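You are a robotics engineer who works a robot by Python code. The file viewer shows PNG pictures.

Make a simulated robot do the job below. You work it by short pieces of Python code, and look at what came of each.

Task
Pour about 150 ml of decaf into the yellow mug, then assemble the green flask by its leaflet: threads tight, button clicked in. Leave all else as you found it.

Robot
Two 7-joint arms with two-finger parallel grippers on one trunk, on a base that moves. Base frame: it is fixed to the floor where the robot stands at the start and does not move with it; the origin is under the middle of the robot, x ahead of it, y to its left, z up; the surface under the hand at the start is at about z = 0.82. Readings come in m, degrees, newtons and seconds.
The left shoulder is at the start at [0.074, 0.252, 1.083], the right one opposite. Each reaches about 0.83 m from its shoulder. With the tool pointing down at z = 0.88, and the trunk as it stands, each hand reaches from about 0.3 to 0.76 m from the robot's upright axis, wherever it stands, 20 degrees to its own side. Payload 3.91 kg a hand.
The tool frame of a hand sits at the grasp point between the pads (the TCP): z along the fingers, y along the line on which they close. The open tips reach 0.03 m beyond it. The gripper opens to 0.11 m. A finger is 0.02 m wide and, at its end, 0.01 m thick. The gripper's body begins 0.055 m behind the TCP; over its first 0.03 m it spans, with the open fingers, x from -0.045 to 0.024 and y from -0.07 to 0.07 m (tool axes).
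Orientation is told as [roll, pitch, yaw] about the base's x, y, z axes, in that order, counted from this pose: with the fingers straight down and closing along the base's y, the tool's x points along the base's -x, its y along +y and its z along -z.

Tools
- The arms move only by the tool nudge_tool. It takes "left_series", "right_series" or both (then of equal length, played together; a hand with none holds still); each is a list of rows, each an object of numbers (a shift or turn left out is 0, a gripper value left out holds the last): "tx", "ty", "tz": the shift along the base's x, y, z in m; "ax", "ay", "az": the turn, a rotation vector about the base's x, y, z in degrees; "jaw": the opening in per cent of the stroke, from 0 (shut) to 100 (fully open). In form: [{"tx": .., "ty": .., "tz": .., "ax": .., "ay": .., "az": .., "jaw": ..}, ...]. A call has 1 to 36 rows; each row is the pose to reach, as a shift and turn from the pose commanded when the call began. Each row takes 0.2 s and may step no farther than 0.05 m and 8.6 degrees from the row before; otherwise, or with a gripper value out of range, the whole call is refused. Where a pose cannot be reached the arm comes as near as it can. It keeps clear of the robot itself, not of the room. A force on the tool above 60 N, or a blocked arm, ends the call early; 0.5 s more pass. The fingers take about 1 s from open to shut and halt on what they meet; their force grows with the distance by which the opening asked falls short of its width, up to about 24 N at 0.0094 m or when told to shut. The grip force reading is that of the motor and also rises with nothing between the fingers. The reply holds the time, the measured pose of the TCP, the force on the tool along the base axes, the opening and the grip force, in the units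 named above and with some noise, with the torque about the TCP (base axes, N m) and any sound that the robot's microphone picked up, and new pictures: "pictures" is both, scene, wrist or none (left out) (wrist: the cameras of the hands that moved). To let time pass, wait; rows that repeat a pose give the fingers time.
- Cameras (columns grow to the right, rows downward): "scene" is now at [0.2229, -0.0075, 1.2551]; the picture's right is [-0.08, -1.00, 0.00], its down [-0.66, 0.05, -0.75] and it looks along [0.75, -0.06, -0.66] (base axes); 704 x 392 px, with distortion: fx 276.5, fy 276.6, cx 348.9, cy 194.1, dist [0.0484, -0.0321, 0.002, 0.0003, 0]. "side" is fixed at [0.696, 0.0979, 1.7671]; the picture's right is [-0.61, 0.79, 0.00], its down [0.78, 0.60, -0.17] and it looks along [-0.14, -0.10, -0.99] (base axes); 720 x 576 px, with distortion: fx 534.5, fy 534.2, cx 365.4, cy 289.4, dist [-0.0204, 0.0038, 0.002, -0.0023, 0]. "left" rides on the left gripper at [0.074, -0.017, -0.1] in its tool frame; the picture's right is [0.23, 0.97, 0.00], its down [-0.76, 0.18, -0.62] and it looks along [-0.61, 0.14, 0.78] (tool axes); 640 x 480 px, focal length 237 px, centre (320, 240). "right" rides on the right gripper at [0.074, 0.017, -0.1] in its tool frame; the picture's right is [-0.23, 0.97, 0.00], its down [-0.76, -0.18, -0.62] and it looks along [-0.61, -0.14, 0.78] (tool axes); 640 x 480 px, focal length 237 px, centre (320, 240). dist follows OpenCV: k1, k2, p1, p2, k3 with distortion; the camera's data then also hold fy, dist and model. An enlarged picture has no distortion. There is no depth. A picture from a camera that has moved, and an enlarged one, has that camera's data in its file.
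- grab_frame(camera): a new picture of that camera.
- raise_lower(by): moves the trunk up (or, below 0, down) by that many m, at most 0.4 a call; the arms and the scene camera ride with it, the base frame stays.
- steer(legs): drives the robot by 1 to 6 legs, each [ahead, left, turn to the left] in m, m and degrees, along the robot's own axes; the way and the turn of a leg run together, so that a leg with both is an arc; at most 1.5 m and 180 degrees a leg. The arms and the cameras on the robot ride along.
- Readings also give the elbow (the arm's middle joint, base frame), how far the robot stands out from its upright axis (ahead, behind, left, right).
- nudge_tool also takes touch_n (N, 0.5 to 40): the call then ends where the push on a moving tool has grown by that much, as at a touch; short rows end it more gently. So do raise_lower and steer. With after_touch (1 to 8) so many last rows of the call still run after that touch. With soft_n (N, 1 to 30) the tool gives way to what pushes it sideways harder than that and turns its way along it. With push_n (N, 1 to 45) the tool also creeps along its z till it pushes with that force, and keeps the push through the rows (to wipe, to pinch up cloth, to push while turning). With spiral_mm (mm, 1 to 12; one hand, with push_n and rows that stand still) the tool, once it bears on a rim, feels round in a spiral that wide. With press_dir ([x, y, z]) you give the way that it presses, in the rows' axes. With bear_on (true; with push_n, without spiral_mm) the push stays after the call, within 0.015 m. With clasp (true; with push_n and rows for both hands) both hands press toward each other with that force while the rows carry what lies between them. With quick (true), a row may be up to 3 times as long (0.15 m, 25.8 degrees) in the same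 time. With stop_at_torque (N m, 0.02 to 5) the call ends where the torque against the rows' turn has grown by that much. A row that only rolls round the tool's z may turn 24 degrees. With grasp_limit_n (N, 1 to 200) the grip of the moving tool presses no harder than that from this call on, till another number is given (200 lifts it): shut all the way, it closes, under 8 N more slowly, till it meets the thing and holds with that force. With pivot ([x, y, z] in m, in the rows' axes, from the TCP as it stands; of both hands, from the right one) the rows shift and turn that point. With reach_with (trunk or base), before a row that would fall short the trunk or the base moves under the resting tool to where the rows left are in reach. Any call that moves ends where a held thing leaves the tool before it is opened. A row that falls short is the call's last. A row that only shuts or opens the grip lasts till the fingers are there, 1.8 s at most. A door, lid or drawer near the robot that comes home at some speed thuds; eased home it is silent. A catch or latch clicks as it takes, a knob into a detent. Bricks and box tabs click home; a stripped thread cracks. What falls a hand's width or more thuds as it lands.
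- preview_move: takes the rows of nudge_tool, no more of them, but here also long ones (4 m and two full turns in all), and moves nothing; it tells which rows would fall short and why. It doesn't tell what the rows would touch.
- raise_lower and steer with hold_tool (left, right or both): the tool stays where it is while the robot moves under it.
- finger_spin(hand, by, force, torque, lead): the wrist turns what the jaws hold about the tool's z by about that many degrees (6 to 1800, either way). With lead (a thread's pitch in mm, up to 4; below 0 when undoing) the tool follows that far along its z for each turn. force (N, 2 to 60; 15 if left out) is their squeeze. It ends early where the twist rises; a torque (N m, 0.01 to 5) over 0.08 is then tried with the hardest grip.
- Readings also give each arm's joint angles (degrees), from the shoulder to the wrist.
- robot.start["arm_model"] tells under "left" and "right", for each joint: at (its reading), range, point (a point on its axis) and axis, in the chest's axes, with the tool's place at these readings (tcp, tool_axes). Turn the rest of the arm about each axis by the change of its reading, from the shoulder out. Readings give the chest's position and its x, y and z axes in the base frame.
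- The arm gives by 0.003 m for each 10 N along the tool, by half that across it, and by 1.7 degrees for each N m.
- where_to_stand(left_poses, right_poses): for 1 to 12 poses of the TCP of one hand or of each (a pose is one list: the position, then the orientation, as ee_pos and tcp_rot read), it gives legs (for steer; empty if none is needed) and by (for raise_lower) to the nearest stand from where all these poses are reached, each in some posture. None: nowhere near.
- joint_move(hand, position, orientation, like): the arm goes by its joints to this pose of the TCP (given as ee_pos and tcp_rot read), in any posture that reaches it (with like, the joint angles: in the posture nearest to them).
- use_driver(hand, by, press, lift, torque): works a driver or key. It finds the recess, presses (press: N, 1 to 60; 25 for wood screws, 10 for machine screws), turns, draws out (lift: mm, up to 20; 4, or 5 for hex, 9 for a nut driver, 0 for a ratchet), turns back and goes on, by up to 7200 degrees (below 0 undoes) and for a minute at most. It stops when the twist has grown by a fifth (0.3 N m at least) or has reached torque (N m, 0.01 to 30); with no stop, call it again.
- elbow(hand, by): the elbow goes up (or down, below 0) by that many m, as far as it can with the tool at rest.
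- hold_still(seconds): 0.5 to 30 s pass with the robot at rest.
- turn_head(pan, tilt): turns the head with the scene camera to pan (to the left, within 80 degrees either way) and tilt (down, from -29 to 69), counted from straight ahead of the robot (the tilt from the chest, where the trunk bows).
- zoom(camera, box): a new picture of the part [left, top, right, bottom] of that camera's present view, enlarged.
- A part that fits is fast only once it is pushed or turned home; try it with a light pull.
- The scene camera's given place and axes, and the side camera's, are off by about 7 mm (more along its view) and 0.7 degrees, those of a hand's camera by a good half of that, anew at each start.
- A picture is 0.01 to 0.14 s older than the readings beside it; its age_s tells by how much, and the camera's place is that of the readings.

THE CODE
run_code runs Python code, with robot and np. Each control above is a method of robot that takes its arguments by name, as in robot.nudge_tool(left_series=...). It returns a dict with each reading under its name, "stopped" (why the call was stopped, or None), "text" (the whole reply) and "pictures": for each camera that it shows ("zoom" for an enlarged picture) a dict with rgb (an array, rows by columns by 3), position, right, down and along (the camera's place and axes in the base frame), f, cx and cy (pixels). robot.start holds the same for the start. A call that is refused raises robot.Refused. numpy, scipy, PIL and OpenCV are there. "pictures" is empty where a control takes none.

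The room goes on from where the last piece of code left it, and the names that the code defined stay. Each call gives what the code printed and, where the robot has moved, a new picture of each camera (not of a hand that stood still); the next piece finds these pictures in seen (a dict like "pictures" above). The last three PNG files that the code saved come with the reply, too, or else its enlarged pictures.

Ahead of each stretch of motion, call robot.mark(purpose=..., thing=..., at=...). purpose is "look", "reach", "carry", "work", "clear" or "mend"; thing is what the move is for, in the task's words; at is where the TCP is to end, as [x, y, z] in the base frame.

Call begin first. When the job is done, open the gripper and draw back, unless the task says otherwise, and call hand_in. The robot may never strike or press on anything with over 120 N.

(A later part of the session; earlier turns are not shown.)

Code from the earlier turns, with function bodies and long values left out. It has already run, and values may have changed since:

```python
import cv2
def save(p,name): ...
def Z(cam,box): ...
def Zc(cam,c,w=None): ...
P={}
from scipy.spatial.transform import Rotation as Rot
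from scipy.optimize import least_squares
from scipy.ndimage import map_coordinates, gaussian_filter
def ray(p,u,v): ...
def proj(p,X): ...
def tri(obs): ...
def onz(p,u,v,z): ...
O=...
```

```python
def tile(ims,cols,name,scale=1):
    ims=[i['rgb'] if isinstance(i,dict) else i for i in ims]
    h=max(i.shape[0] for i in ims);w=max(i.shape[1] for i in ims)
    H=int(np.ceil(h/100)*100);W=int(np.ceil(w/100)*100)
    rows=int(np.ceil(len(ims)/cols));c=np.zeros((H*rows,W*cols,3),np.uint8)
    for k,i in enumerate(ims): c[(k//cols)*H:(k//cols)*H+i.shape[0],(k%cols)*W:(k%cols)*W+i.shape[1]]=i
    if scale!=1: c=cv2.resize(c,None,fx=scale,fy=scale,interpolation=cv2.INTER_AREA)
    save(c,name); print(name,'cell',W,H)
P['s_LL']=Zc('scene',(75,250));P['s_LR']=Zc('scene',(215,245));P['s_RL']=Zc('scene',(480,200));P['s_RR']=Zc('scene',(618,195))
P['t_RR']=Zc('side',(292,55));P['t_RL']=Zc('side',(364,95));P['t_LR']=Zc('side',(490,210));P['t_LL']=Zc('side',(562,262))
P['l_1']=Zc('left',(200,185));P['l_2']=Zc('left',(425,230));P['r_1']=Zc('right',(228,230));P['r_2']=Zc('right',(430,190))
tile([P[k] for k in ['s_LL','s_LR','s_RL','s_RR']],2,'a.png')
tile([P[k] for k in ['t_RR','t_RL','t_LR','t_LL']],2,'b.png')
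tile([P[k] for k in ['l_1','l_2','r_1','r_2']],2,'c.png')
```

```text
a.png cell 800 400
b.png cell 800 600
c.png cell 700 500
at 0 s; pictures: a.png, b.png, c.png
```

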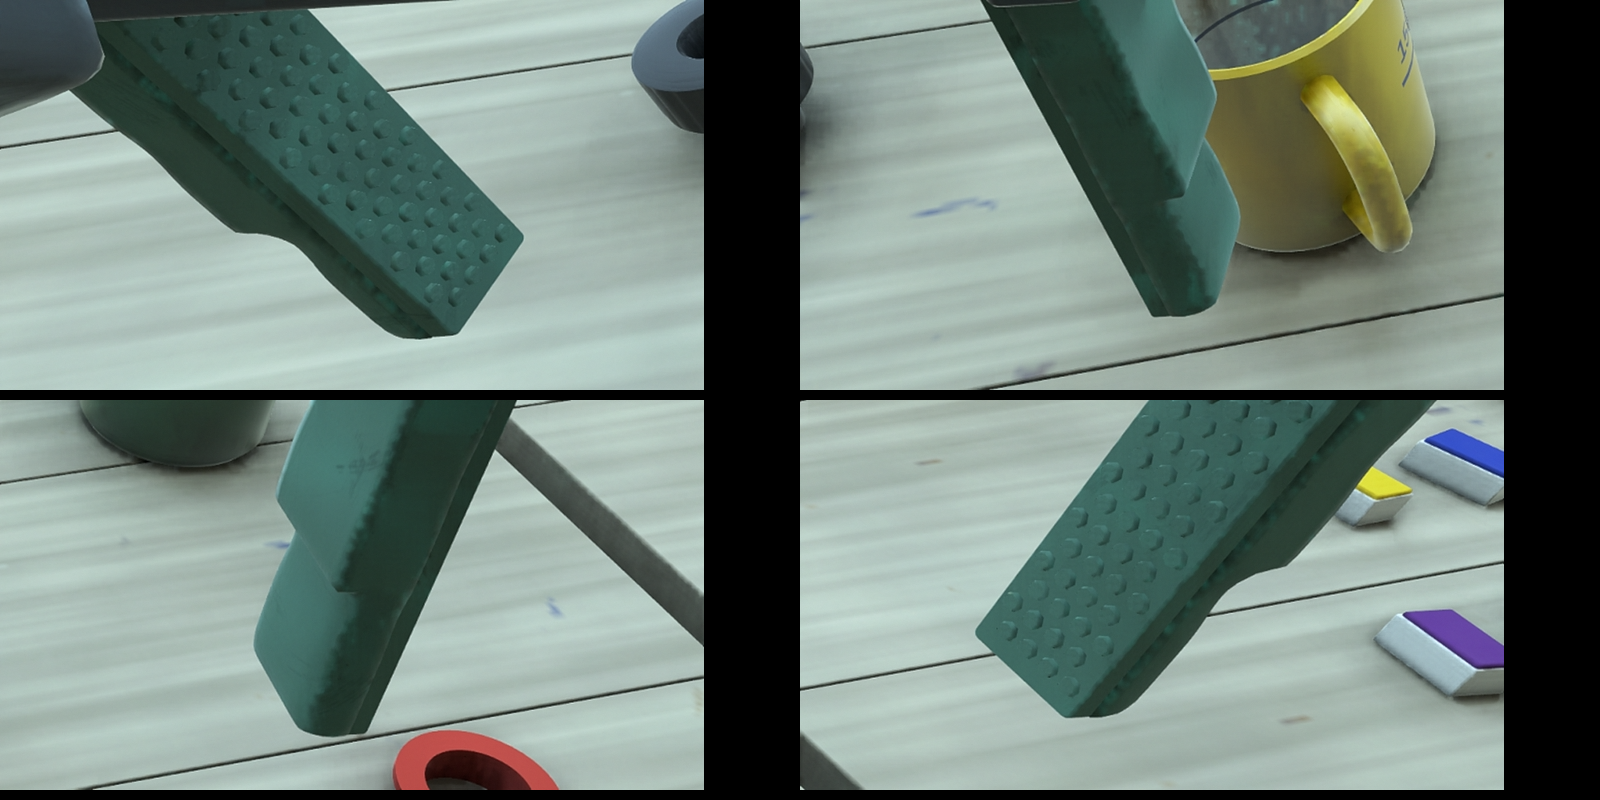

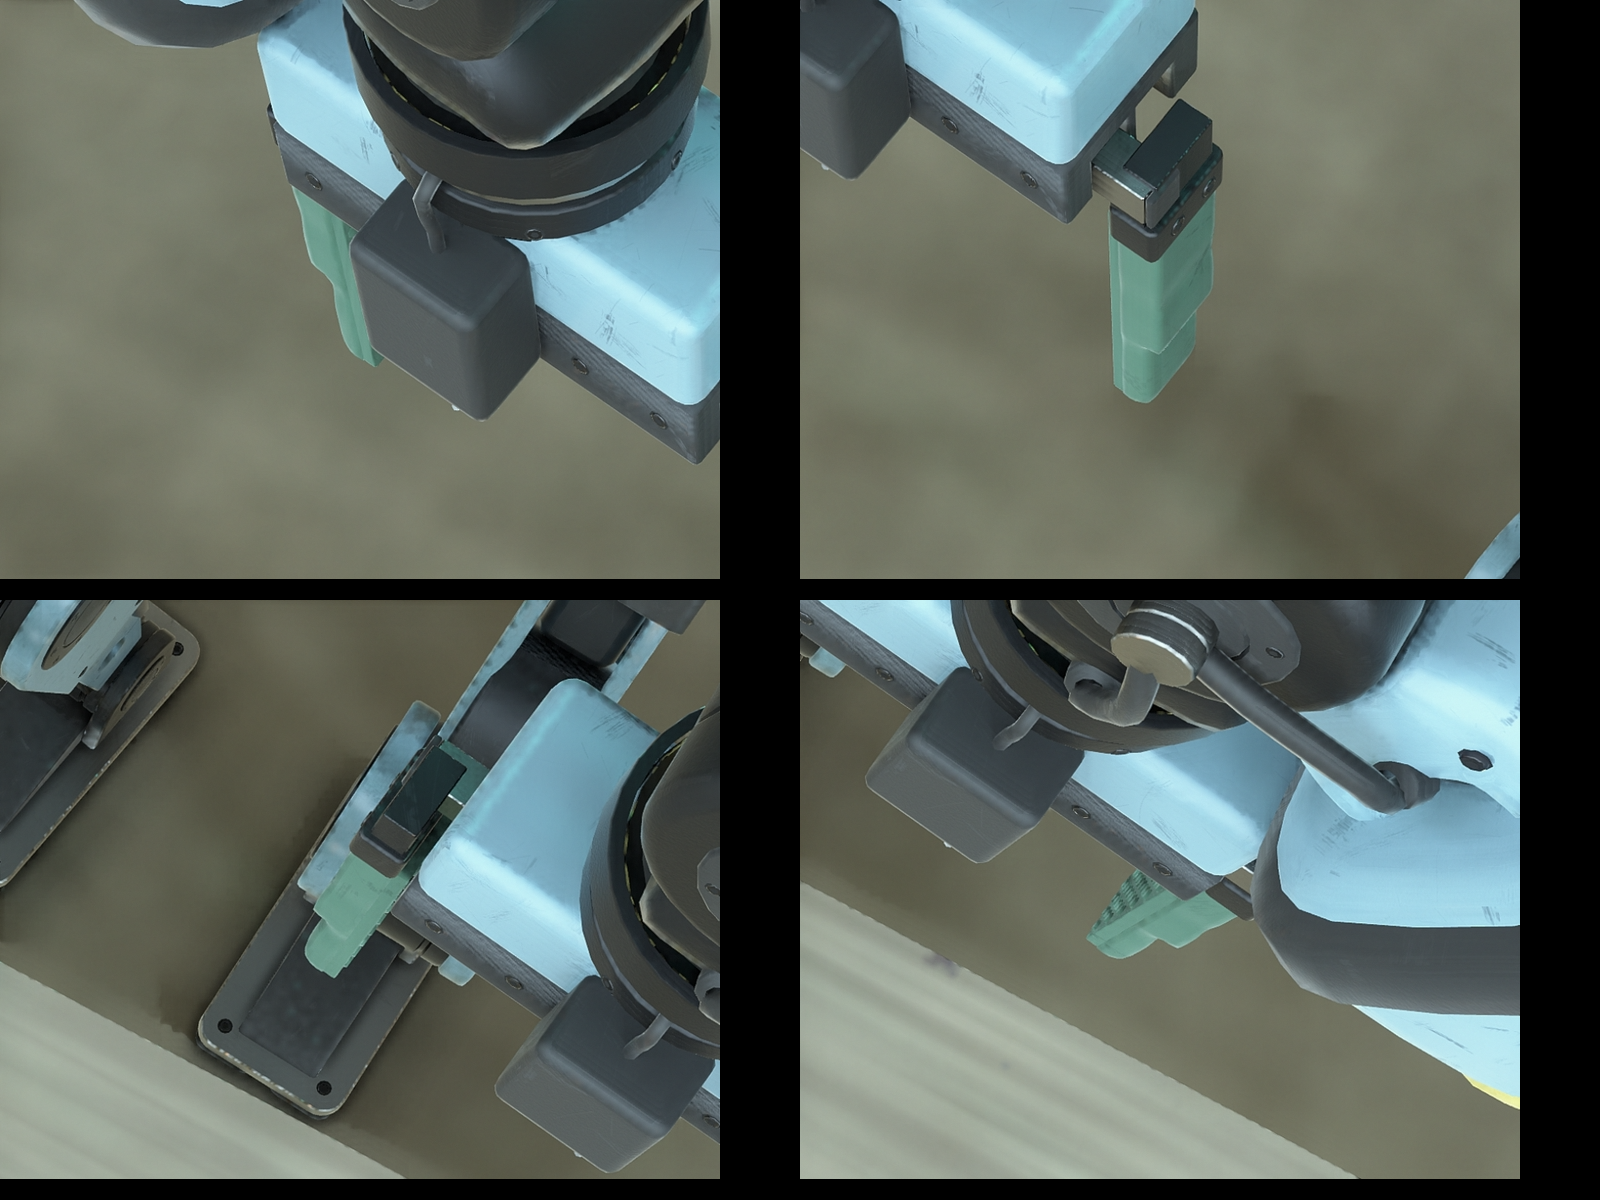

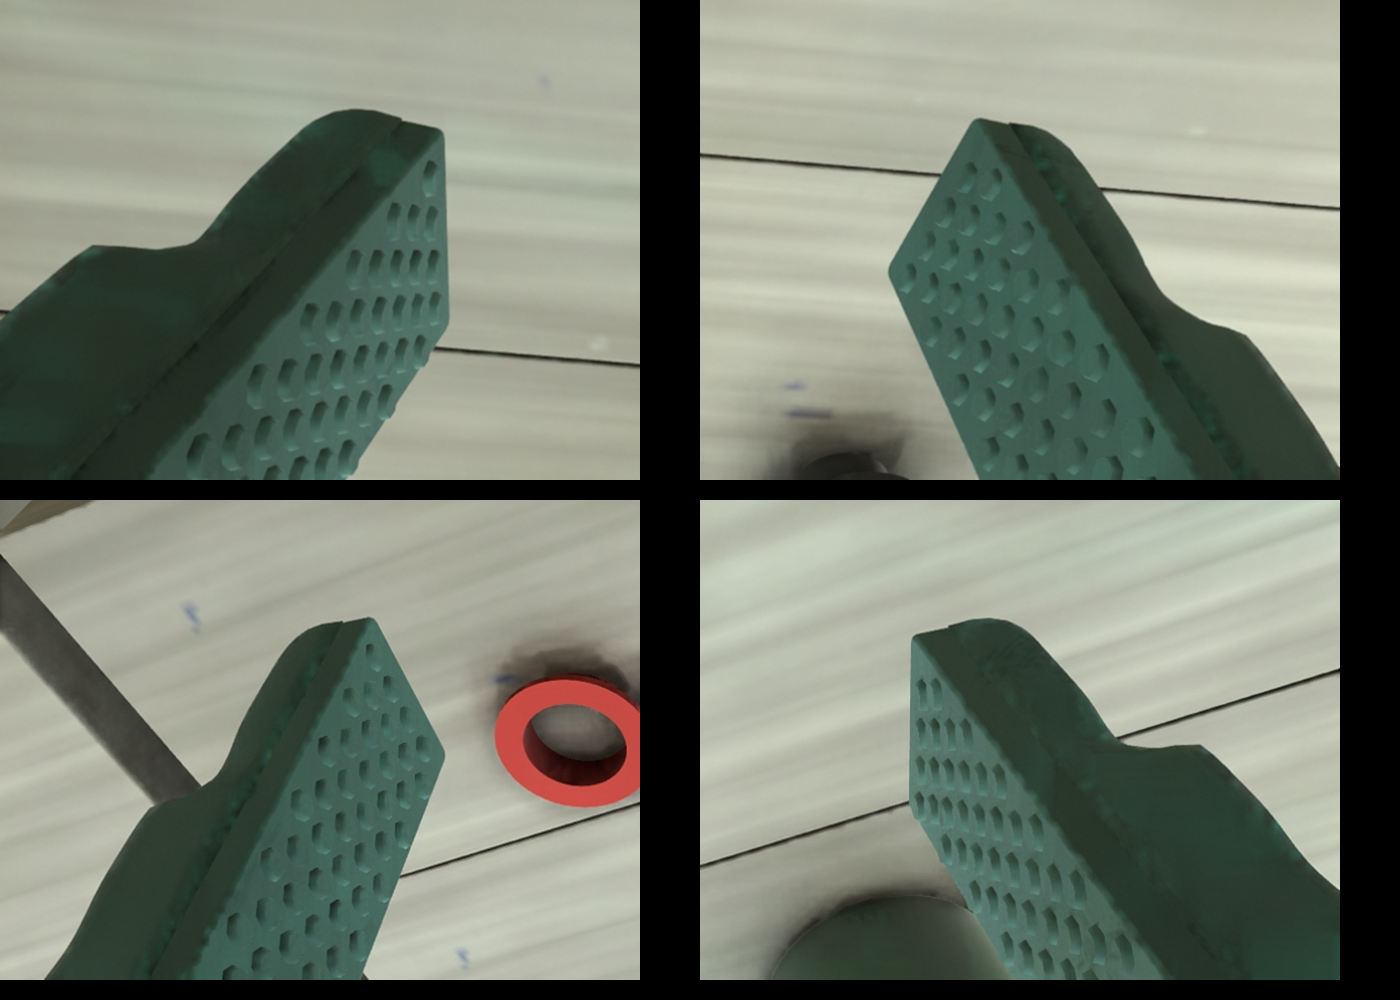

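```python
R0=np.diag([-1.,1,-1])
def RT(rpy): return Rot.from_euler('xyz',rpy,degrees=True).as_matrix()@R0
def RPY(R): return Rot.from_matrix(R@R0).as_euler('xyz',degrees=True)
CAL={c:np.zeros(6) for c in 'stlr'}
def corr(p,c,cal=None):
    d=(cal or CAL)[c]
    M=np.stack([p['right'],p['down'],p['along']],1)
    M2=M@Rot.from_rotvec(d[3:]).as_matrix()
    q=dict(p); q['position']=np.array(p['position'])+M@d[:3]; q['right'],q['down'],q['along']=M2.T
    return q
def C(k,cal=None): return corr(P[k],k[0],cal)
S0=robot.start
def fo(k,st,h,sx,sy,u,v): return (k,np.array(st[h+'_ee_pos']),RT(st[h+'_tcp_rot']),st[h+'_gripper_width'],sx,sy,u,v)
FO=[fo('s_LL',S0,'left',-1,1,525,238),fo('s_LL',S0,'left',1,1,459,335),fo('s_LR',S0,'left',1,-1,352,317),fo('s_RL',S0,'right',1,1,366,334),
fo('s_RR',S0,'right',-1,-1,174,233),fo('s_RR',S0,'right',1,-1,267,318),fo('t_RR',S0,'right',-1,-1,376,367),fo('t_RL',S0,'right',-1,1,314,387),
fo('t_LR',S0,'left',-1,-1,335,378),fo('t_LL',S0,'left',-1,1,287,338),
fo('l_1',S0,'left',1,-1,444,130),fo('l_1',S0,'left',-1,-1,450,322),fo('l_2',S0,'left',1,1,276,117),fo('l_2',S0,'left',-1,1,187,271),
fo('r_1',S0,'right',1,-1,373,116),fo('r_1',S0,'right',-1,-1,446,254),fo('r_2',S0,'right',1,1,212,135),fo('r_2',S0,'right',-1,1,208,307)]
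O['blue']=[('s_stop',431,311),('t_stop',318,159),('l_stop',266,112)]
O['blue2']=[('s_stop',446,334),('t_stop',311,115),('l_stop',251,85)]
O['tan']=[('t_flask',156,430),('r_flask',142,315)]
O['w1']=[('t_ring',659,423),('r_ring',594,109)]
table_pts=['blue','blue2','tan','w1']
def BA(O,FO,E={},G0={},verbose=True):
    ks=list(O); gs=list(E)
    x0=np.concatenate([np.concatenate([CAL[c] for c in 'stlr']),[0.01,0,0.03,0.82]]+[tri([(C(a),u,w) for a,u,w in O[k]])[0] for k in ks]+[G0[g] for g in gs])
    def res(x,pr=False):
        cal={c:x[6*i:6*i+6] for i,c in enumerate('stlr')}; a,dl,zt,zT=x[24:28]; out=[]; cache={}
        def CC(k):
            if k not in cache: cache[k]=C(k,cal)
            return cache[k]
        for c in 'stlr':
            s=1 if c in 'st' else .6
            out+=list(cal[c]/(s*np.array([.004,.004,.007,.007,.007,.007])))
        out+=[(a-.01)/.001,dl/.001,(zt-.03)/.001,(zT-.82)/.004]
        for k,p,R,w,sx,sy,u,v in FO:
            X=p+R@np.array([sx*a,sy*(w/2+dl),zt]); c=CC(k)
            e=(proj(c,X)[0]-[u,v])*np.linalg.norm(X-c['position'])/c['f']; out+=list(e/.0004)
            if pr: print(k,e*1000)
        for i,k in enumerate(ks):
            X=x[28+3*i:31+3*i]
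            if k in table_pts: out.append((X[2]-zT)/.0003)
            es=[]
            for n,u,v in O[k]:
                c=CC(n); e=(proj(c,X)[0]-[u,v])*np.linalg.norm(X-c['position'])/c['f']; out+=list(e/.0008); es+=list(e*1000)
            if pr: print(k,X,np.round(es,1))
        j=28+3*len(ks)
        for g in gs:
            n=len(G0[g]); q=x[j:j+n]; j+=n; es=[]
            for k,ri,pts in E[g]:
                e=cres(CC(k),q[:3],q[3+ri],pts); out+=list(e/.0003*np.sqrt(4/len(pts))); es.append(np.sqrt(np.mean(e**2))*1000)
            if pr: print(g,q,np.round(es,2)); GG[g]=q.copy()
        return np.array(out)
    s=least_squares(res,x0,x_scale=.001)
    for i,c in enumerate('stlr'): CAL[c]=s.x[6*i:6*i+6]; print(c,CAL[c][:3]*1000,np.degrees(CAL[c][3:]))
    print('finger,table',s.x[24:28],'cost',s.cost)
    res(s.x,verbose); return s
GG={}
s=BA(O,FO)
```

```text
s [-2.6801  0.9816  3.4334] [-0.3078 -0.2813  0.2257]
t [ 4.4956  2.1656 -5.2359] [0.0197 0.283  0.3552]
l [-0.6484  0.157  10.9862] [ 0.0203  0.2346 -0.3074]
r [-1.5423 -0.3452 -2.4092] [-0.2806  0.0645  0.0322]
finger,table [0.0096 0.0006 0.0295 0.8193] cost 19.974974314630956
s_LL [ 0.0313 -0.1391]
s_LL [-0.3402  0.1057]
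s_LR [ 0.1952 -0.3226]
s_RL [0.1925 0.3885]
s_RR [ 0.0815 -0.0541]
s_RR [-0.3332 -0.0164]
t_RR [0.0402 0.3163]
t_RL [-0.1135 -0.2545]
t_LR [0.147 0.031]
t_LL [-0.1313  0.0996]
l_1 [0.05   0.0364]
l_1 [-0.0734  0.1814]
l_2 [-0.1742 -0.0465]
l_2 [ 0.013  -0.1819]
r_1 [-0.1379  0.3039]
r_1 [-0.1368  0.2687]
r_2 [-0.1239 -0.2126]
r_2 [ 0.1608 -0.503 ]
neck [ 0.6333 -0.0652  1.0081] [ 0.5 -0.1  0.4  0.3]
ring [ 0.5606 -0.3302  0.8304] [-0.  -0.3 -0.1 -0.   0.1 -0.4]
stop [0.6246 0.3696 0.8614] [ 0.2  0.   0.2 -0.   0.1  0.1]
btn [ 0.7591 -0.1704  0.8399] [ 0.2 -0.   0.1  0.1]
out [ 0.7893 -0.3113  0.8945] [-0.1  0.  -0.  -0.1]
in [ 0.9413 -0.1978  0.8656] [ 0.2 -0.   0.1  0.1]
mug [0.5961 0.1758 0.9056] [ 1.1 -0.6  0.6  0.2 -0.6  0.6]
blue [0.5978 0.3477 0.8194] [-0.   0.6 -0.2  0.5 -0.2 -0.1]
blue2 [0.5882 0.3389 0.8194] [ 0.2  0.1 -0.   0.2  0.2 -0.2]
tan [ 0.6969 -0.1114  0.8193] [-0.9 -0.9  1.2  0. ]
w1 [ 0.5365 -0.2329  0.8193] [-0.1 -0.4  0.4  0.2]
at 0 s; pictures: none, as the robot has not moved
```

```python
def circ(c,r,n=120,R=None,a0=0,a1=360):
    t=np.radians(np.linspace(a0,a1,n,endpoint=False)); X=np.stack([r*np.cos(t),r*np.sin(t),0*t],1)
    if R is not None: X=X@R.T
    return np.array(c)+X
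def cres(cam,c,r,pts,R=None):
    # signed distance (m, across the view) of pixel pts from the projected circle
    n=np.array([0,0,1.]) if R is None else R[:,2]
    d=cam['along']+np.outer((pts[:,0]-cam['cx'])/cam['f'],cam['right'])+np.outer((pts[:,1]-cam['cy'])/cam['f'],cam['down'])
    d/=np.linalg.norm(d,axis=1)[:,None]
    X=cam['position']+d*(((np.array(c)-cam['position'])@n)/(d@n))[:,None]-c
    rr=np.linalg.norm(X,axis=1); u=X/rr[:,None]; t=np.cross(n,u); m=np.cross(t,d); m/=np.linalg.norm(m,axis=1)[:,None]
    return (rr-r)*np.abs((m*u).sum(1))
def edges(cam,c,r,w=5,R=None,a0=0,a1=360,thr=3,n=120):
    X=circ(c,r,n,R,a0,a1); uv=proj(cam,X); uv2=proj(cam,circ(c,r,n,R,a0+.1,a1+.1)); t=uv2-uv; t/=np.linalg.norm(t,axis=1)[:,None]; nn=np.stack([-t[:,1],t[:,0]],1)
    im=gaussian_filter(cam['rgb'].astype(float),(1,1,0)); s=np.arange(-w,w+.01,.25); out=[]
    H,W=im.shape[:2]
    for p,q in zip(uv,nn):
        L=p+np.outer(s,q)
        if L.min()<1 or L[:,0].max()>W-2 or L[:,1].max()>H-2: continue
        v=np.stack([map_coordinates(im[...,k],[L[:,1],L[:,0]],order=1) for k in range(3)],1)
        g=gaussian_filter(np.linalg.norm(np.gradient(v,axis=0),axis=1)*4,2); i=g.argmax()
        if g[i]>thr and 1<i<len(s)-2: out.append(L[i])
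    return np.array(out)
def fit1(cam,c,r,w=8,R=None,**kw):
    c=np.array(c,float); M=np.eye(3) if R is None else R
    for ww in (w,max(3,w/2),3):
        pts=edges(cam,c,r,ww,R,**kw)
        s=least_squares(lambda x:cres(cam,c+M@[x[0],x[1],0],x[2],pts,R),[0,0,r],loss='cauchy',f_scale=.0002,x_scale=.001)
        c=c+M@[s.x[0],s.x[1],0]; r=s.x[2]
    e=cres(cam,c,r,pts,R)
    return c,r,pts[np.abs(e)<.0004]
def draw(cam,curves=(),pts=()):
    im=cam['rgb'].copy()
    for X in curves:
        for u,v in proj(cam,X):
            if abs(u)<5000 and abs(v)<5000: cv2.circle(im,(int(round(u)),int(round(v))),1,(255,0,255),-1)
    for u,v in pts: cv2.circle(im,(int(round(u)),int(round(v))),1,(0,255,255),-1)
    return im
spec={'neck':([.6333,-.0652,1.0081],[.0255,.0208],['s_flask','t_flask']),
'ring':([.5606,-.3302,.8304],[.0255,.0165],['s_ring','t_ring','r_ring']),
'stop':([.6246,.3696,.8614],[.0255,.0122],['s_stop','t_stop','l_stop']),
'btn':([.7591,-.1704,.8399],[.0105],['s_cups','t_out']),
'out':([.7893,-.3113,.8945],[.0375],['s_cups','t_out']),
'in':([.9413,-.1978,.8656],[.032,.0288],['s_cups','t_in']),
'mug':([.5961,.1758,.9056],[.040],['t_mug','l_mug','r_mug','s_mug'])}
E={};G0={};ims={}
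for g,(c,rs,ks) in spec.items():
    E[g]=[];G0[g]=np.array(c+rs)
    for k in ks:
        for i,r in enumerate(rs):
            cc,rr,pts=fit1(C(k),c,r,5); print(g,k,cc,round(rr,4),len(pts)); E[g].append((k,i,pts))
O2={k:O[k] for k in table_pts}
s=BA(O2,FO,E,G0)
```

```text
neck s_flask [ 0.6342 -0.0652  1.0081] 0.026 120
neck s_flask [ 0.6342 -0.0651  1.0081] 0.0208 120
neck t_flask [ 0.6331 -0.066   1.0081] 0.026 115
neck t_flask [ 0.6331 -0.0659  1.0081] 0.021 120
ring s_ring [ 0.5615 -0.3304  0.8304] 0.0258 112
ring s_ring [ 0.5616 -0.3304  0.8304] 0.0167 120
ring t_ring [ 0.5602 -0.3306  0.8304] 0.0259 105
ring t_ring [ 0.5602 -0.3307  0.8304] 0.0168 120
ring r_ring [ 0.5616 -0.3308  0.8304] 0.0258 119
ring r_ring [ 0.5616 -0.3309  0.8304] 0.0167 120
stop s_stop [0.6241 0.3692 0.8614] 0.026 95
stop s_stop [0.6251 0.3702 0.8614] 0.0127 119
stop t_stop [0.6246 0.3693 0.8614] 0.0261 114
stop t_stop [0.6248 0.3699 0.8614] 0.0125 104
stop l_stop [0.624  0.3687 0.8614] 0.0259 113
stop l_stop [0.6252 0.3696 0.8614] 0.0126 116
btn s_cups [ 0.7595 -0.1703  0.8399] 0.0102 107
btn t_out [ 0.7594 -0.1711  0.8399] 0.0106 102
out s_cups [ 0.7887 -0.3127  0.8945] 0.0372 66
out t_out [ 0.7892 -0.3117  0.8945] 0.0373 120
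in s_cups [ 0.941  -0.1975  0.8656] 0.0287 120
in s_cups [ 0.941  -0.1975  0.8656] 0.0287 120
in t_in [ 0.9412 -0.1984  0.8656] 0.0321 118
in t_in [ 0.9412 -0.1984  0.8656] 0.0289 120
mug t_mug [0.597  0.1752 0.9056] 0.04 117
mug l_mug [0.5962 0.1751 0.9056] 0.0398 108
mug r_mug [0.5967 0.1763 0.9056] 0.0398 37
mug s_mug [0.5957 0.1749 0.9056] 0.0397 82
s [-2.5605  2.2974  3.1124] [ 0.0044 -0.3013  0.2097]
t [ 6.7821  0.5794 -5.6163] [-0.1008  0.128   0.3488]
l [-0.7649 -0.3853 10.9509] [-0.2367  0.2645 -0.286 ]
r [-1.5923 -1.0368 -1.5068] [-0.516   0.1281  0.0069]
finger,table [0.0096 0.0006 0.0294 0.8208] cost 137.50957620507523
s_LL [ 0.0732 -0.1115]
s_LL [-0.377   0.0242]
s_LR [ 0.0011 -0.2992]
s_RL [0.1965 0.3122]
s_RR [-0.1975  0.089 ]
s_RR [-0.5818  0.0005]
t_RR [-0.0868  0.2409]
t_RL [-0.4032 -0.4157]
t_LR [ 0.138  -0.0121]
t_LL [-0.2404  0.0183]
l_1 [0.0738 0.0784]
l_1 [-0.0217  0.1888]
l_2 [-0.1794 -0.0993]
l_2 [-0.0115 -0.2937]
r_1 [-0.5896  0.2631]
r_1 [-0.5291  0.2764]
r_2 [ 0.1557 -0.2728]
r_2 [ 0.383  -0.4842]
blue [0.5984 0.3475 0.8209] [-0.2  0.7 -0.3  0.7 -0.5 -0.2]
blue2 [0.5889 0.3387 0.8208] [-0.1  0.2 -0.1  0.3 -0.2 -0.2]
tan [ 0.6976 -0.1112  0.8207] [-1.  -1.   1.3  0.1]
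w1 [ 0.5373 -0.2326  0.8207] [-0.1 -0.5  0.5  0.3]
neck [ 0.6332 -0.0652  1.0103  0.026   0.0209] [0.17 0.19 0.17 0.13]
ring [ 0.5614 -0.3294  0.8333  0.0257  0.0167] [0.2  0.2  0.12 0.12 0.11 0.13]
stop [0.6251 0.3693 0.863  0.026  0.0126] [0.33 0.38 0.24 0.3  0.41 0.36]
btn [ 0.76   -0.1703  0.8426  0.0104] [0.22 0.22]
out [ 0.7894 -0.3116  0.8973  0.0372] [0.57 0.55]
in [ 0.9413 -0.1973  0.8693  0.0309  0.0289] [1.47 0.13 1.04 0.08]
mug [0.5971 0.1754 0.9062 0.0399] [0.19 0.09 0.31 0.13]
at 0 s; pictures: none, as the robot has not moved
```

```python
E['in']=[e for e in E['in'] if not(e[0]=='s_cups' and e[1]==0)]
E['stop']=[e for e in E['stop'] if e[1]==1]
E['out']=[]
for k in ['s_cups','t_out']:
    for i,r in enumerate([.0385]):
        cc,rr,pts=fit1(C(k),[.7894,-.3116,.8973],r,3); print(k,cc,rr,len(pts)); E['out'].append((k,i,pts))
s=BA(O2,FO,E,G0,False)
s=BA(O2,FO,E,G0)
ZT=s.x[27]
def cyl(g,prof): return [circ([GG[g][0],GG[g][1],z],r,60) for z,r in prof]
zn=GG['neck'][2]
M={'neck':[(zn,.026),(zn,.021),(zn-.024,.026),(zn-.033,.0385),(ZT,.0385)],
'ring':[(GG['ring'][2],.0257),(GG['ring'][2]-.003,.0257),(ZT,.0205),(ZT,.0167)],
'stop':[(GG['stop'][2],.025),(GG['stop'][2],.0126),(GG['stop'][2]-.022,.026),(ZT,.016),(GG['stop'][2]-.018,.012)],
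'btn':[(GG['btn'][2],.0104),(ZT+.001,.0118)],
'out':[(GG['out'][2],.0385),(ZT+.002,.0385)],'in':[(GG['in'][2],.032),(ZT+.002,.032)],'mug':[(GG['mug'][2],.04),(GG['mug'][2],.036),(ZT+.002,.04),(ZT+.043,.036),(ZT+.006,.036)]}
allc=sum([cyl(g,M[g]) for g in M],[])
tile([draw(C(k),allc) for k in ['s_flask','s_cups','s_ring','s_stop']],2,'a.png')
tile([draw(C(k),allc) for k in ['t_flask','t_out','t_mug','t_stop']],2,'b.png')
tile([draw(C(k),allc) for k in ['l_mug','r_mug','l_stop','r_flask']],2,'c.png')
```

```text
s_cups [ 0.7887 -0.3107  0.8973] 0.038539063269623794 83
t_out [ 0.7893 -0.3117  0.8973] 0.03797847044625059 80
s [-3.0287  1.4373  3.1757] [-0.1889 -0.2305  0.2111]
t [ 6.9032  2.1176 -4.8074] [0.0094 0.129  0.3078]
l [-0.7079  0.0147 11.0409] [-0.0486  0.2499 -0.2853]
r [-1.4066 -0.6381 -1.6386] [-0.3563  0.0535 -0.009 ]
finger,table [0.0096 0.0006 0.0295 0.8199] cost 36.873287545904475
s [-3.0287  1.4373  3.1757] [-0.1889 -0.2305  0.2111]
t [ 6.9032  2.1176 -4.8074] [0.0094 0.129  0.3078]
l [-0.7079  0.0147 11.0409] [-0.0486  0.2499 -0.2853]
r [-1.4066 -0.6381 -1.6386] [-0.3563  0.0535 -0.009 ]
finger,table [0.0096 0.0006 0.0295 0.8199] cost 36.87328754590339
s_LL [ 0.0787 -0.124 ]
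s_LL [-0.3274  0.1159]
s_LR [ 0.2097 -0.2949]
s_RL [0.2638 0.3802]
s_RR [-0.2847  0.0509]
s_RR [-0.6841  0.0387]
t_RR [-0.0495  0.0255]
t_RL [-0.352  -0.5772]
t_LR [ 0.1668 -0.004 ]
t_LL [-0.0893  0.1543]
l_1 [0.048 0.054]
l_1 [-0.064   0.2246]
l_2 [-0.157  -0.0802]
l_2 [ 0.0119 -0.2022]
r_1 [-0.4987  0.2795]
r_1 [-0.4416  0.3288]
r_2 [ 0.1071 -0.2634]
r_2 [ 0.3673 -0.4355]
blue [0.5978 0.3473 0.82  ] [-0.2  0.8 -0.3  0.7 -0.5 -0.2]
blue2 [0.5883 0.3385 0.8199] [-0.   0.3 -0.1  0.4 -0.2 -0.2]
tan [ 0.6971 -0.1114  0.8198] [-1.  -1.1  1.4  0.3]
w1 [ 0.5368 -0.2329  0.8198] [-0.  -0.6  0.5  0.4]
neck [ 0.6331 -0.0652  1.0095  0.026   0.0209] [0.11 0.17 0.13 0.1 ]
ring [ 0.561  -0.33    0.8321  0.0258  0.0167] [0.12 0.11 0.08 0.07 0.09 0.11]
stop [  0.6246   0.3692   0.8626 -49.7529   0.0126] [0.12 0.19 0.11]
btn [ 0.7597 -0.1706  0.841   0.0104] [0.18 0.2 ]
out [ 0.7894 -0.3122  0.8952  0.0382] [0.3  0.22]
in [ 0.9413 -0.1977  0.867   0.0321  0.0289] [0.16 0.05 0.08]
mug [0.5967 0.1753 0.9055 0.0399] [0.19 0.1  0.3  0.14]
a.png cell 800 400
b.png cell 800 600
c.png cell 700 500
at 0 s; pictures: a.png, b.png, c.png
```

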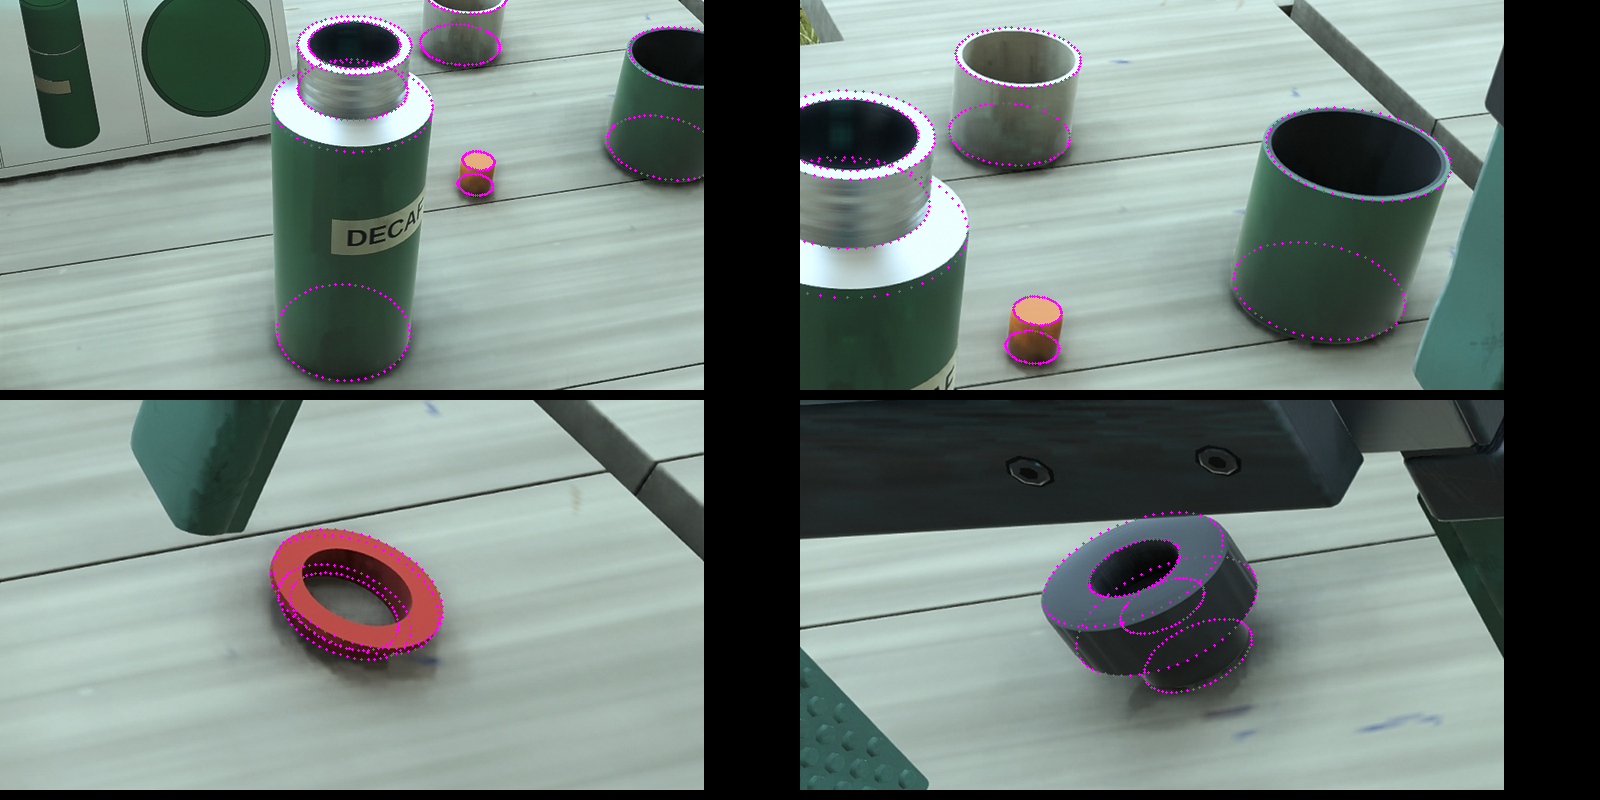

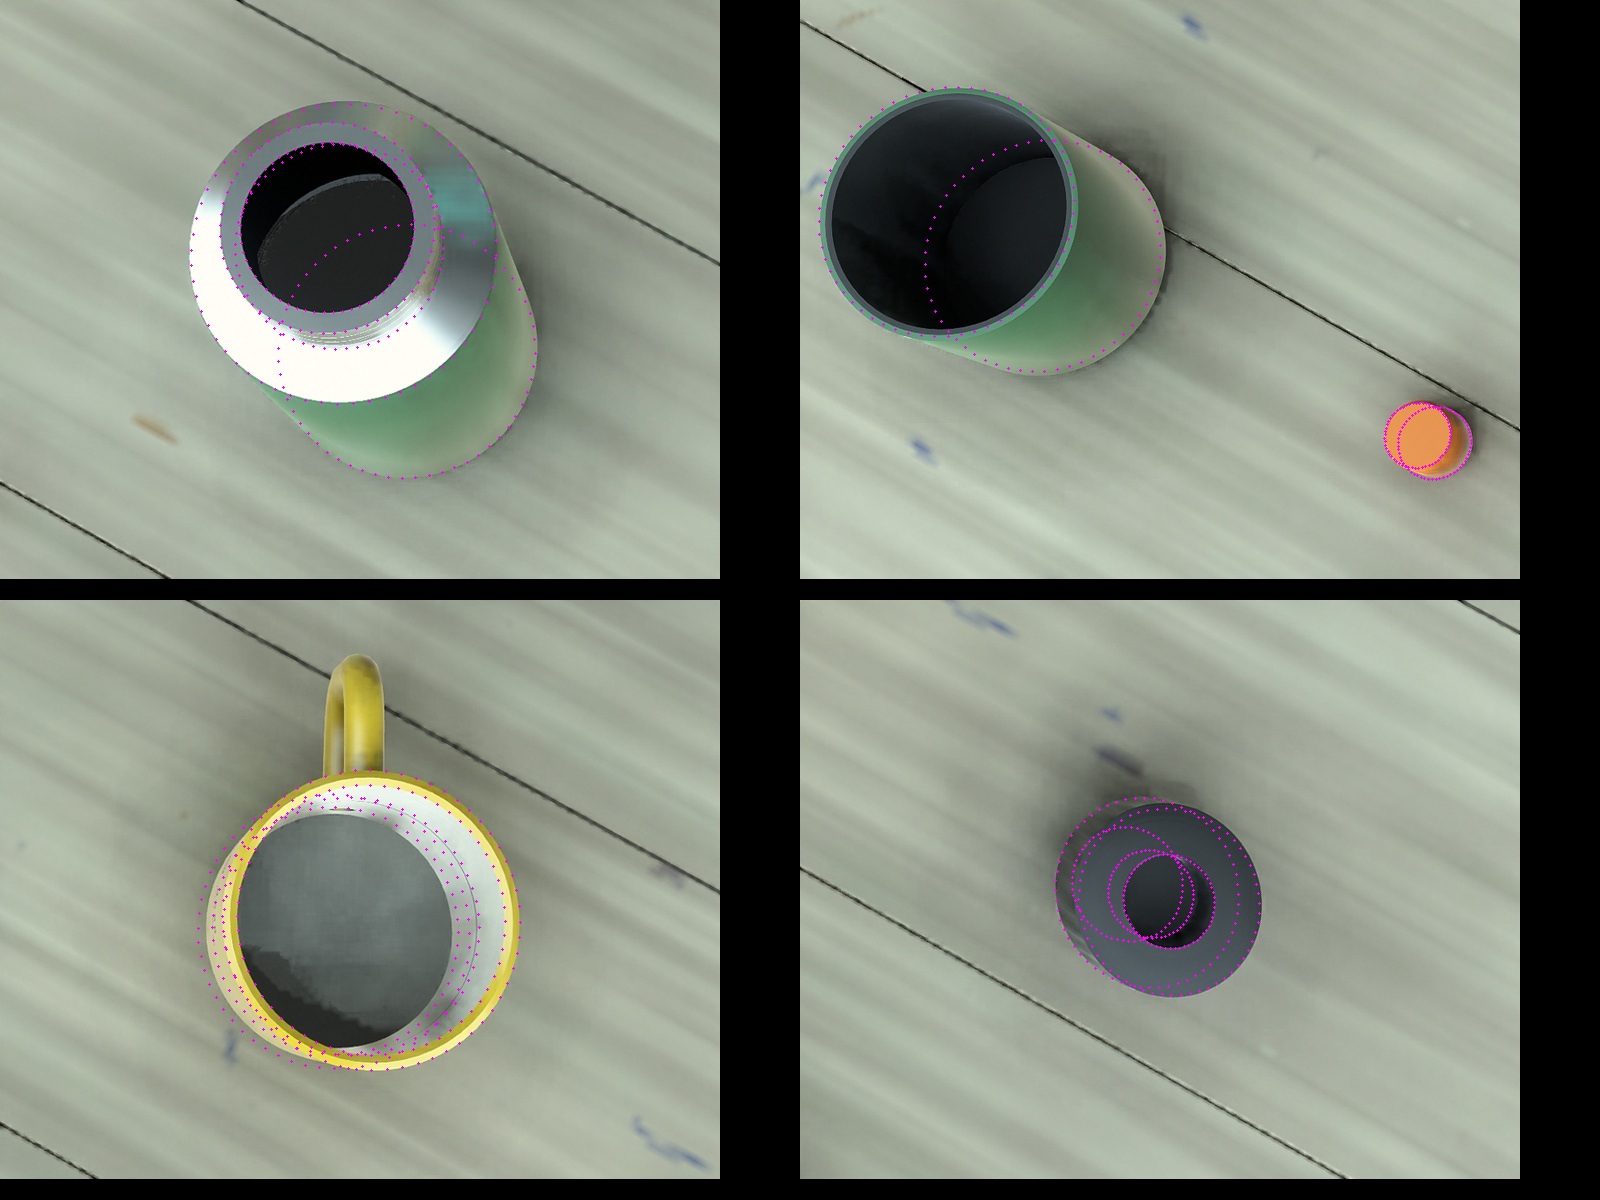

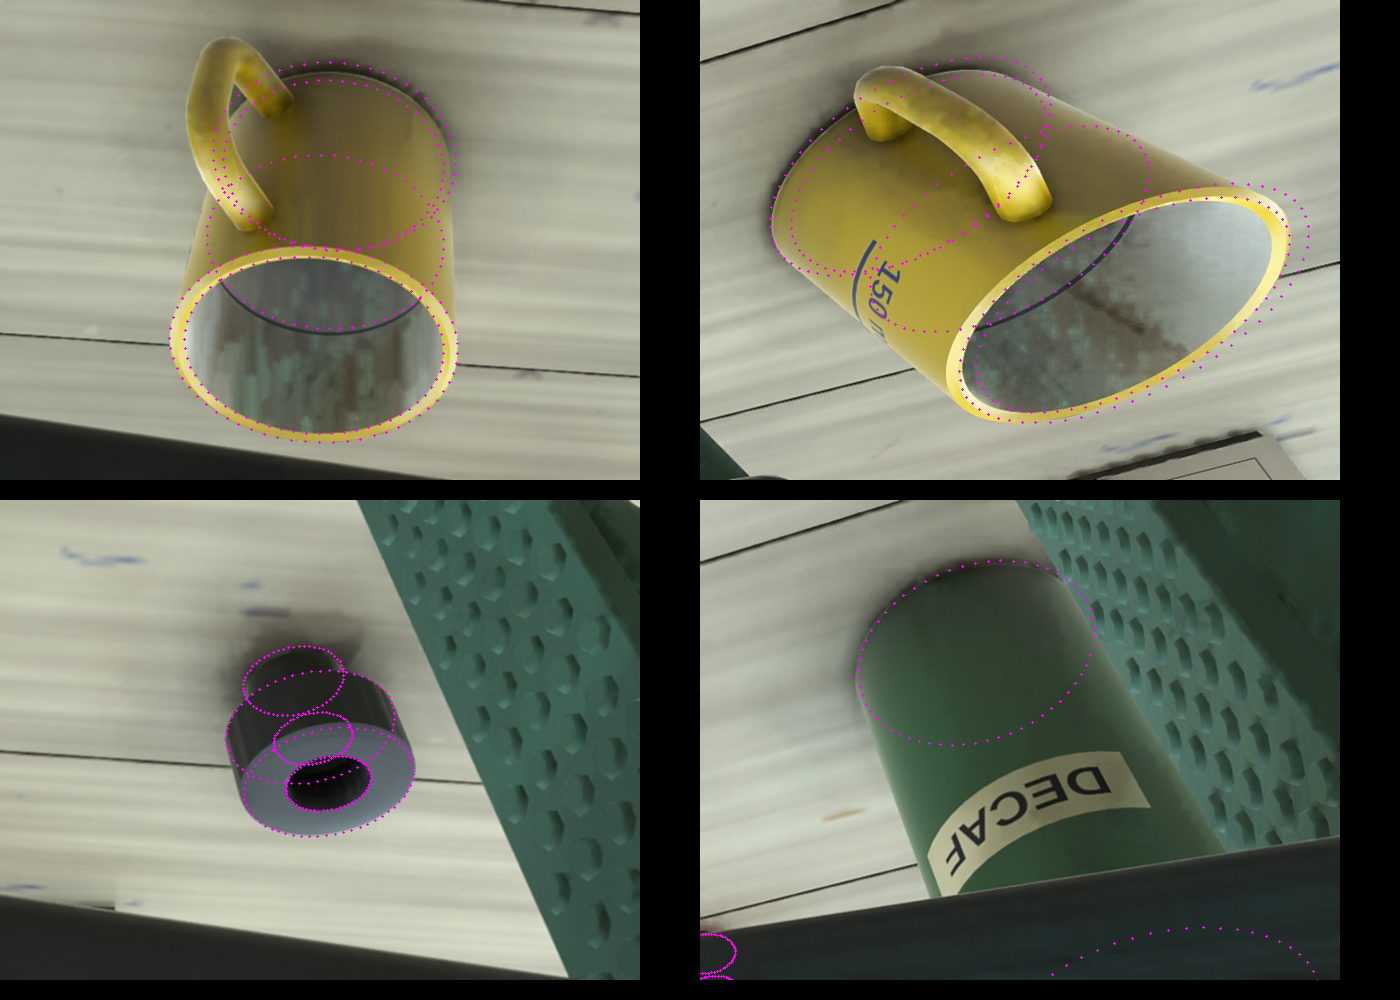

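```python
P['t_all']=Z('side',[0,0,720,576]); P['s_all']=Z('scene',[0,0,704,392])
tile([P['t_all'],P['s_all']],2,'a.png')
g=np.clip((P['t_flask']['rgb'][120:340,220:440].astype(float)/255)**.5*300,0,255).astype(np.uint8); save(cv2.resize(g,None,fx=4,fy=4),'b.png')
pts=np.array([(258,262),(266,230),(290,203),(330,181),(380,174)],float)
s=least_squares(lambda x:cres(C('t_flask'),np.array([.6331,-.0652,x[0]]),x[1],pts),[.9,.034],x_scale=.001);print('liquid',s.x,s.fun)
AM=S0['arm_model']
def FK(h,q,full=False):
    m=AM[h]; R=np.eye(3); t=np.zeros(3); pts=[];axs=[]
    for i in range(7):
        a=np.array(m['axis'][i]);p=np.array(m['point'][i]); pts.append(R@p+t); axs.append(R@a)
        Ri=Rot.from_rotvec(a/np.linalg.norm(a)*np.radians(q[i]-m['at'][i])).as_matrix()
        t=t+R@(p-Ri@p); R=R@Ri
    T=R@np.array(m['tcp'])+t; RR=R@np.array(m['tool_axes']).T
    return (T,RR,np.array(pts),np.array(axs)) if full else (T,RR)
def chest(st): return np.array(st['chest position']),np.array(st['chest axes']).T
cp,cR=chest(S0)
for h in ['left','right']:
    T,RR,pp,ax=FK(h,S0[h+'_joint angles'],True); print(cp+cR@T,RPY(cR@RR)); print(cp+pp@cR.T)
    T,RR,pp,ax=FK(h,np.zeros(7),True); print('zero',T,RR,pp,ax,sep='\n')
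```

```text
a.png cell 800 600
liquid [0.9387 0.0282] [-0.0005  0.0004 -0.0001 -0.0003  0.0005]
[0.3986 0.1646 1.0564] [-0.1252 -0.0649  0.0175]
[[0.0731 0.1814 1.0832]
 [0.0731 0.2514 1.0832]
 [0.1509 0.3138 1.0877]
 [0.3482 0.4387 1.1128]
 [0.3833 0.3552 1.1613]
 [0.3983 0.165  1.2463]
 [0.3983 0.1649 1.1914]]
zero
[ 0.0202  0.252  -0.83  ]
[[-1.     -0.0001  0.0003]
 [-0.0002  1.     -0.    ]
 [-0.0003  0.     -1.    ]]
[[ 0.02    0.182   0.    ]
 [ 0.02    0.252   0.    ]
 [ 0.02    0.252  -0.0999]
 [ 0.0501  0.2519 -0.3328]
 [ 0.0201  0.252  -0.4312]
 [ 0.0201  0.252  -0.64  ]
 [ 0.0201  0.252  -0.6949]]
[[ 0.     -1.      0.    ]
 [ 1.      0.      0.0001]
 [-0.0001  0.0001  1.    ]
 [ 0.     -1.      0.0001]
 [-0.0002  0.      1.    ]
 [ 0.0002 -1.      0.    ]
 [-0.0003  0.      1.    ]]
[ 0.3883 -0.1889  1.1022] [-0.0267 -0.0152  0.0806]
[[ 0.0731 -0.1826  1.0832]
 [ 0.0731 -0.2526  1.0832]
 [ 0.1455 -0.3196  1.0981]
 [ 0.3294 -0.4562  1.1498]
 [ 0.3661 -0.3766  1.2033]
 [ 0.3882 -0.1888  1.2922]
 [ 0.3882 -0.1888  1.2372]]
zero
[ 0.02   -0.2521 -0.8299]
[[-1.     -0.0002  0.0001]
 [-0.0002  1.     -0.    ]
 [-0.0001 -0.     -1.    ]]
[[ 0.02   -0.182   0.    ]
 [ 0.02   -0.252   0.    ]
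 [ 0.02   -0.252  -0.0999]
 [ 0.05   -0.252  -0.3328]
 [ 0.0199 -0.252  -0.431 ]
 [ 0.0199 -0.2521 -0.6399]
 [ 0.0199 -0.2521 -0.6949]]
[[ 0.     -1.      0.    ]
 [-1.      0.      0.    ]
 [ 0.      0.     -1.    ]
 [ 0.0001 -1.     -0.    ]
 [-0.      0.     -1.    ]
 [ 0.0002 -1.      0.    ]
 [ 0.0001 -0.     -1.    ]]
at 0 s; pictures: a.png, b.png
```

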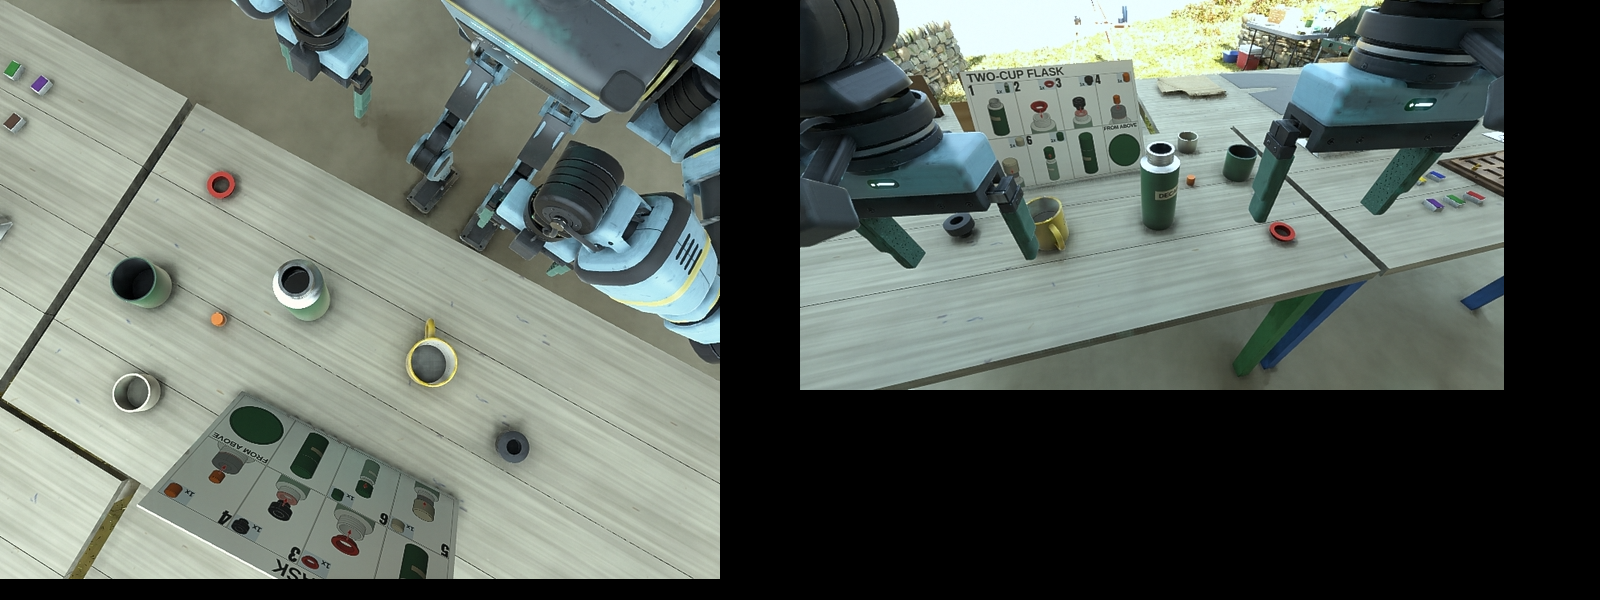

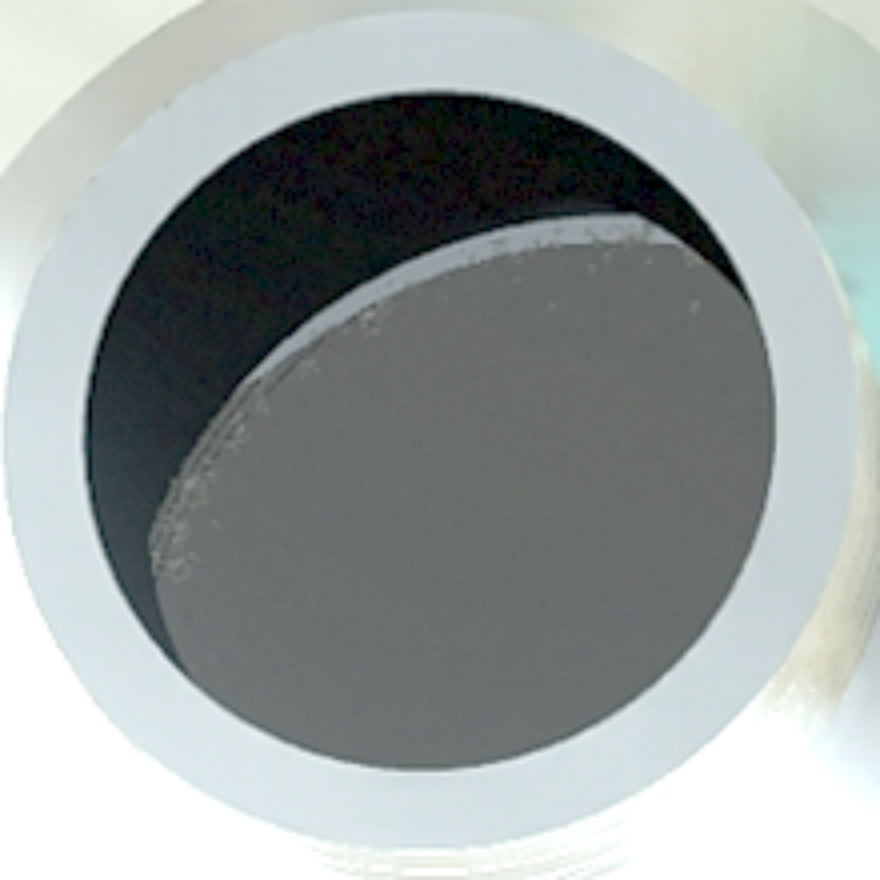

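```python
t=C('t_all');s_=C('s_all')
print('edge',onz(t,196,104,.82),onz(t,719,380,.82),onz(t,7,400,.82))
print('leaf bottom',onz(t,243,391,.82),onz(t,461,497,.82),'top right',tri([(t,138,504),(s_,331,60)]))
print('foot',onz(t,415,208,.03),onz(t,470,246,.03))
print('leg',onz(s_,438,375,0))
def SIDE(yaw,pitch=0,roll=0):
    # tool z along heading yaw, pitched down; camera side up at roll 0; roll about tool z
    R=np.array([[0,0,1],[0,-1,0],[1,0,0.]])
    return Rot.from_euler('z',yaw,degrees=True).as_matrix()@Rot.from_euler('y',pitch,degrees=True).as_matrix()@R@Rot.from_euler('z',roll,degrees=True).as_matrix()
def DOWN(yaw): return RT([0,0,yaw])
def pose(p,R): return [float(x) for x in list(p)+list(RPY(R))]
for nm,kw in [('topL',dict(left_poses=[pose([.633,-.065,1.09],DOWN(0))])),('topR',dict(right_poses=[pose([.633,-.065,1.09],DOWN(0))])),
 ('in',dict(right_poses=[pose([.93,-.198,.85],SIDE(5,25))])),('flask',dict(right_poses=[pose([.633,-.065,.9],SIDE(30,0))]))]:
    print(nm,robot.where_to_stand(**kw)['text'])
print(robot.preview_move(right_series=[{'tx':.25,'ty':.12,'tz':0.02}])['text'])
```

```text
edge [ 0.461  -0.4799  0.82  ] [0.3051 0.6088 0.82  ] [ 1.0967 -0.3796  0.82  ]
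leaf bottom [ 0.8326 -0.0564  0.82  ] [0.7451 0.3561 0.82  ] top right (array([ 0.9799, -0.0274,  1.0817]), [0.0009, 0.0009])
foot [ 0.1079 -0.1112  0.03  ] [0.104  0.1183 0.03  ]
leg [ 0.4858 -0.406   0.    ]
code11:14: UserWarning: Gimbal lock detected. Setting third angle to zero since it is not possible to uniquely determine all angles.
  ('in',dict(right_poses=[pose([.93,-.198,.85],SIDE(5,25))])),('flask',dict(right_poses=[pose([.633,-.065,.9],SIDE(30,0))]))]:
topL legs: [[0.15, -0.075, 0.0]]
by: 0.0
topR legs: [[0.15, 0.0, 0.0]]
by: 0.0
in legs: [[0.225, 0.0, 0.0]]
by: 0.0
flask legs: []
by: 0.0
every row is in reach
at 0 s; pictures: scene, side
```

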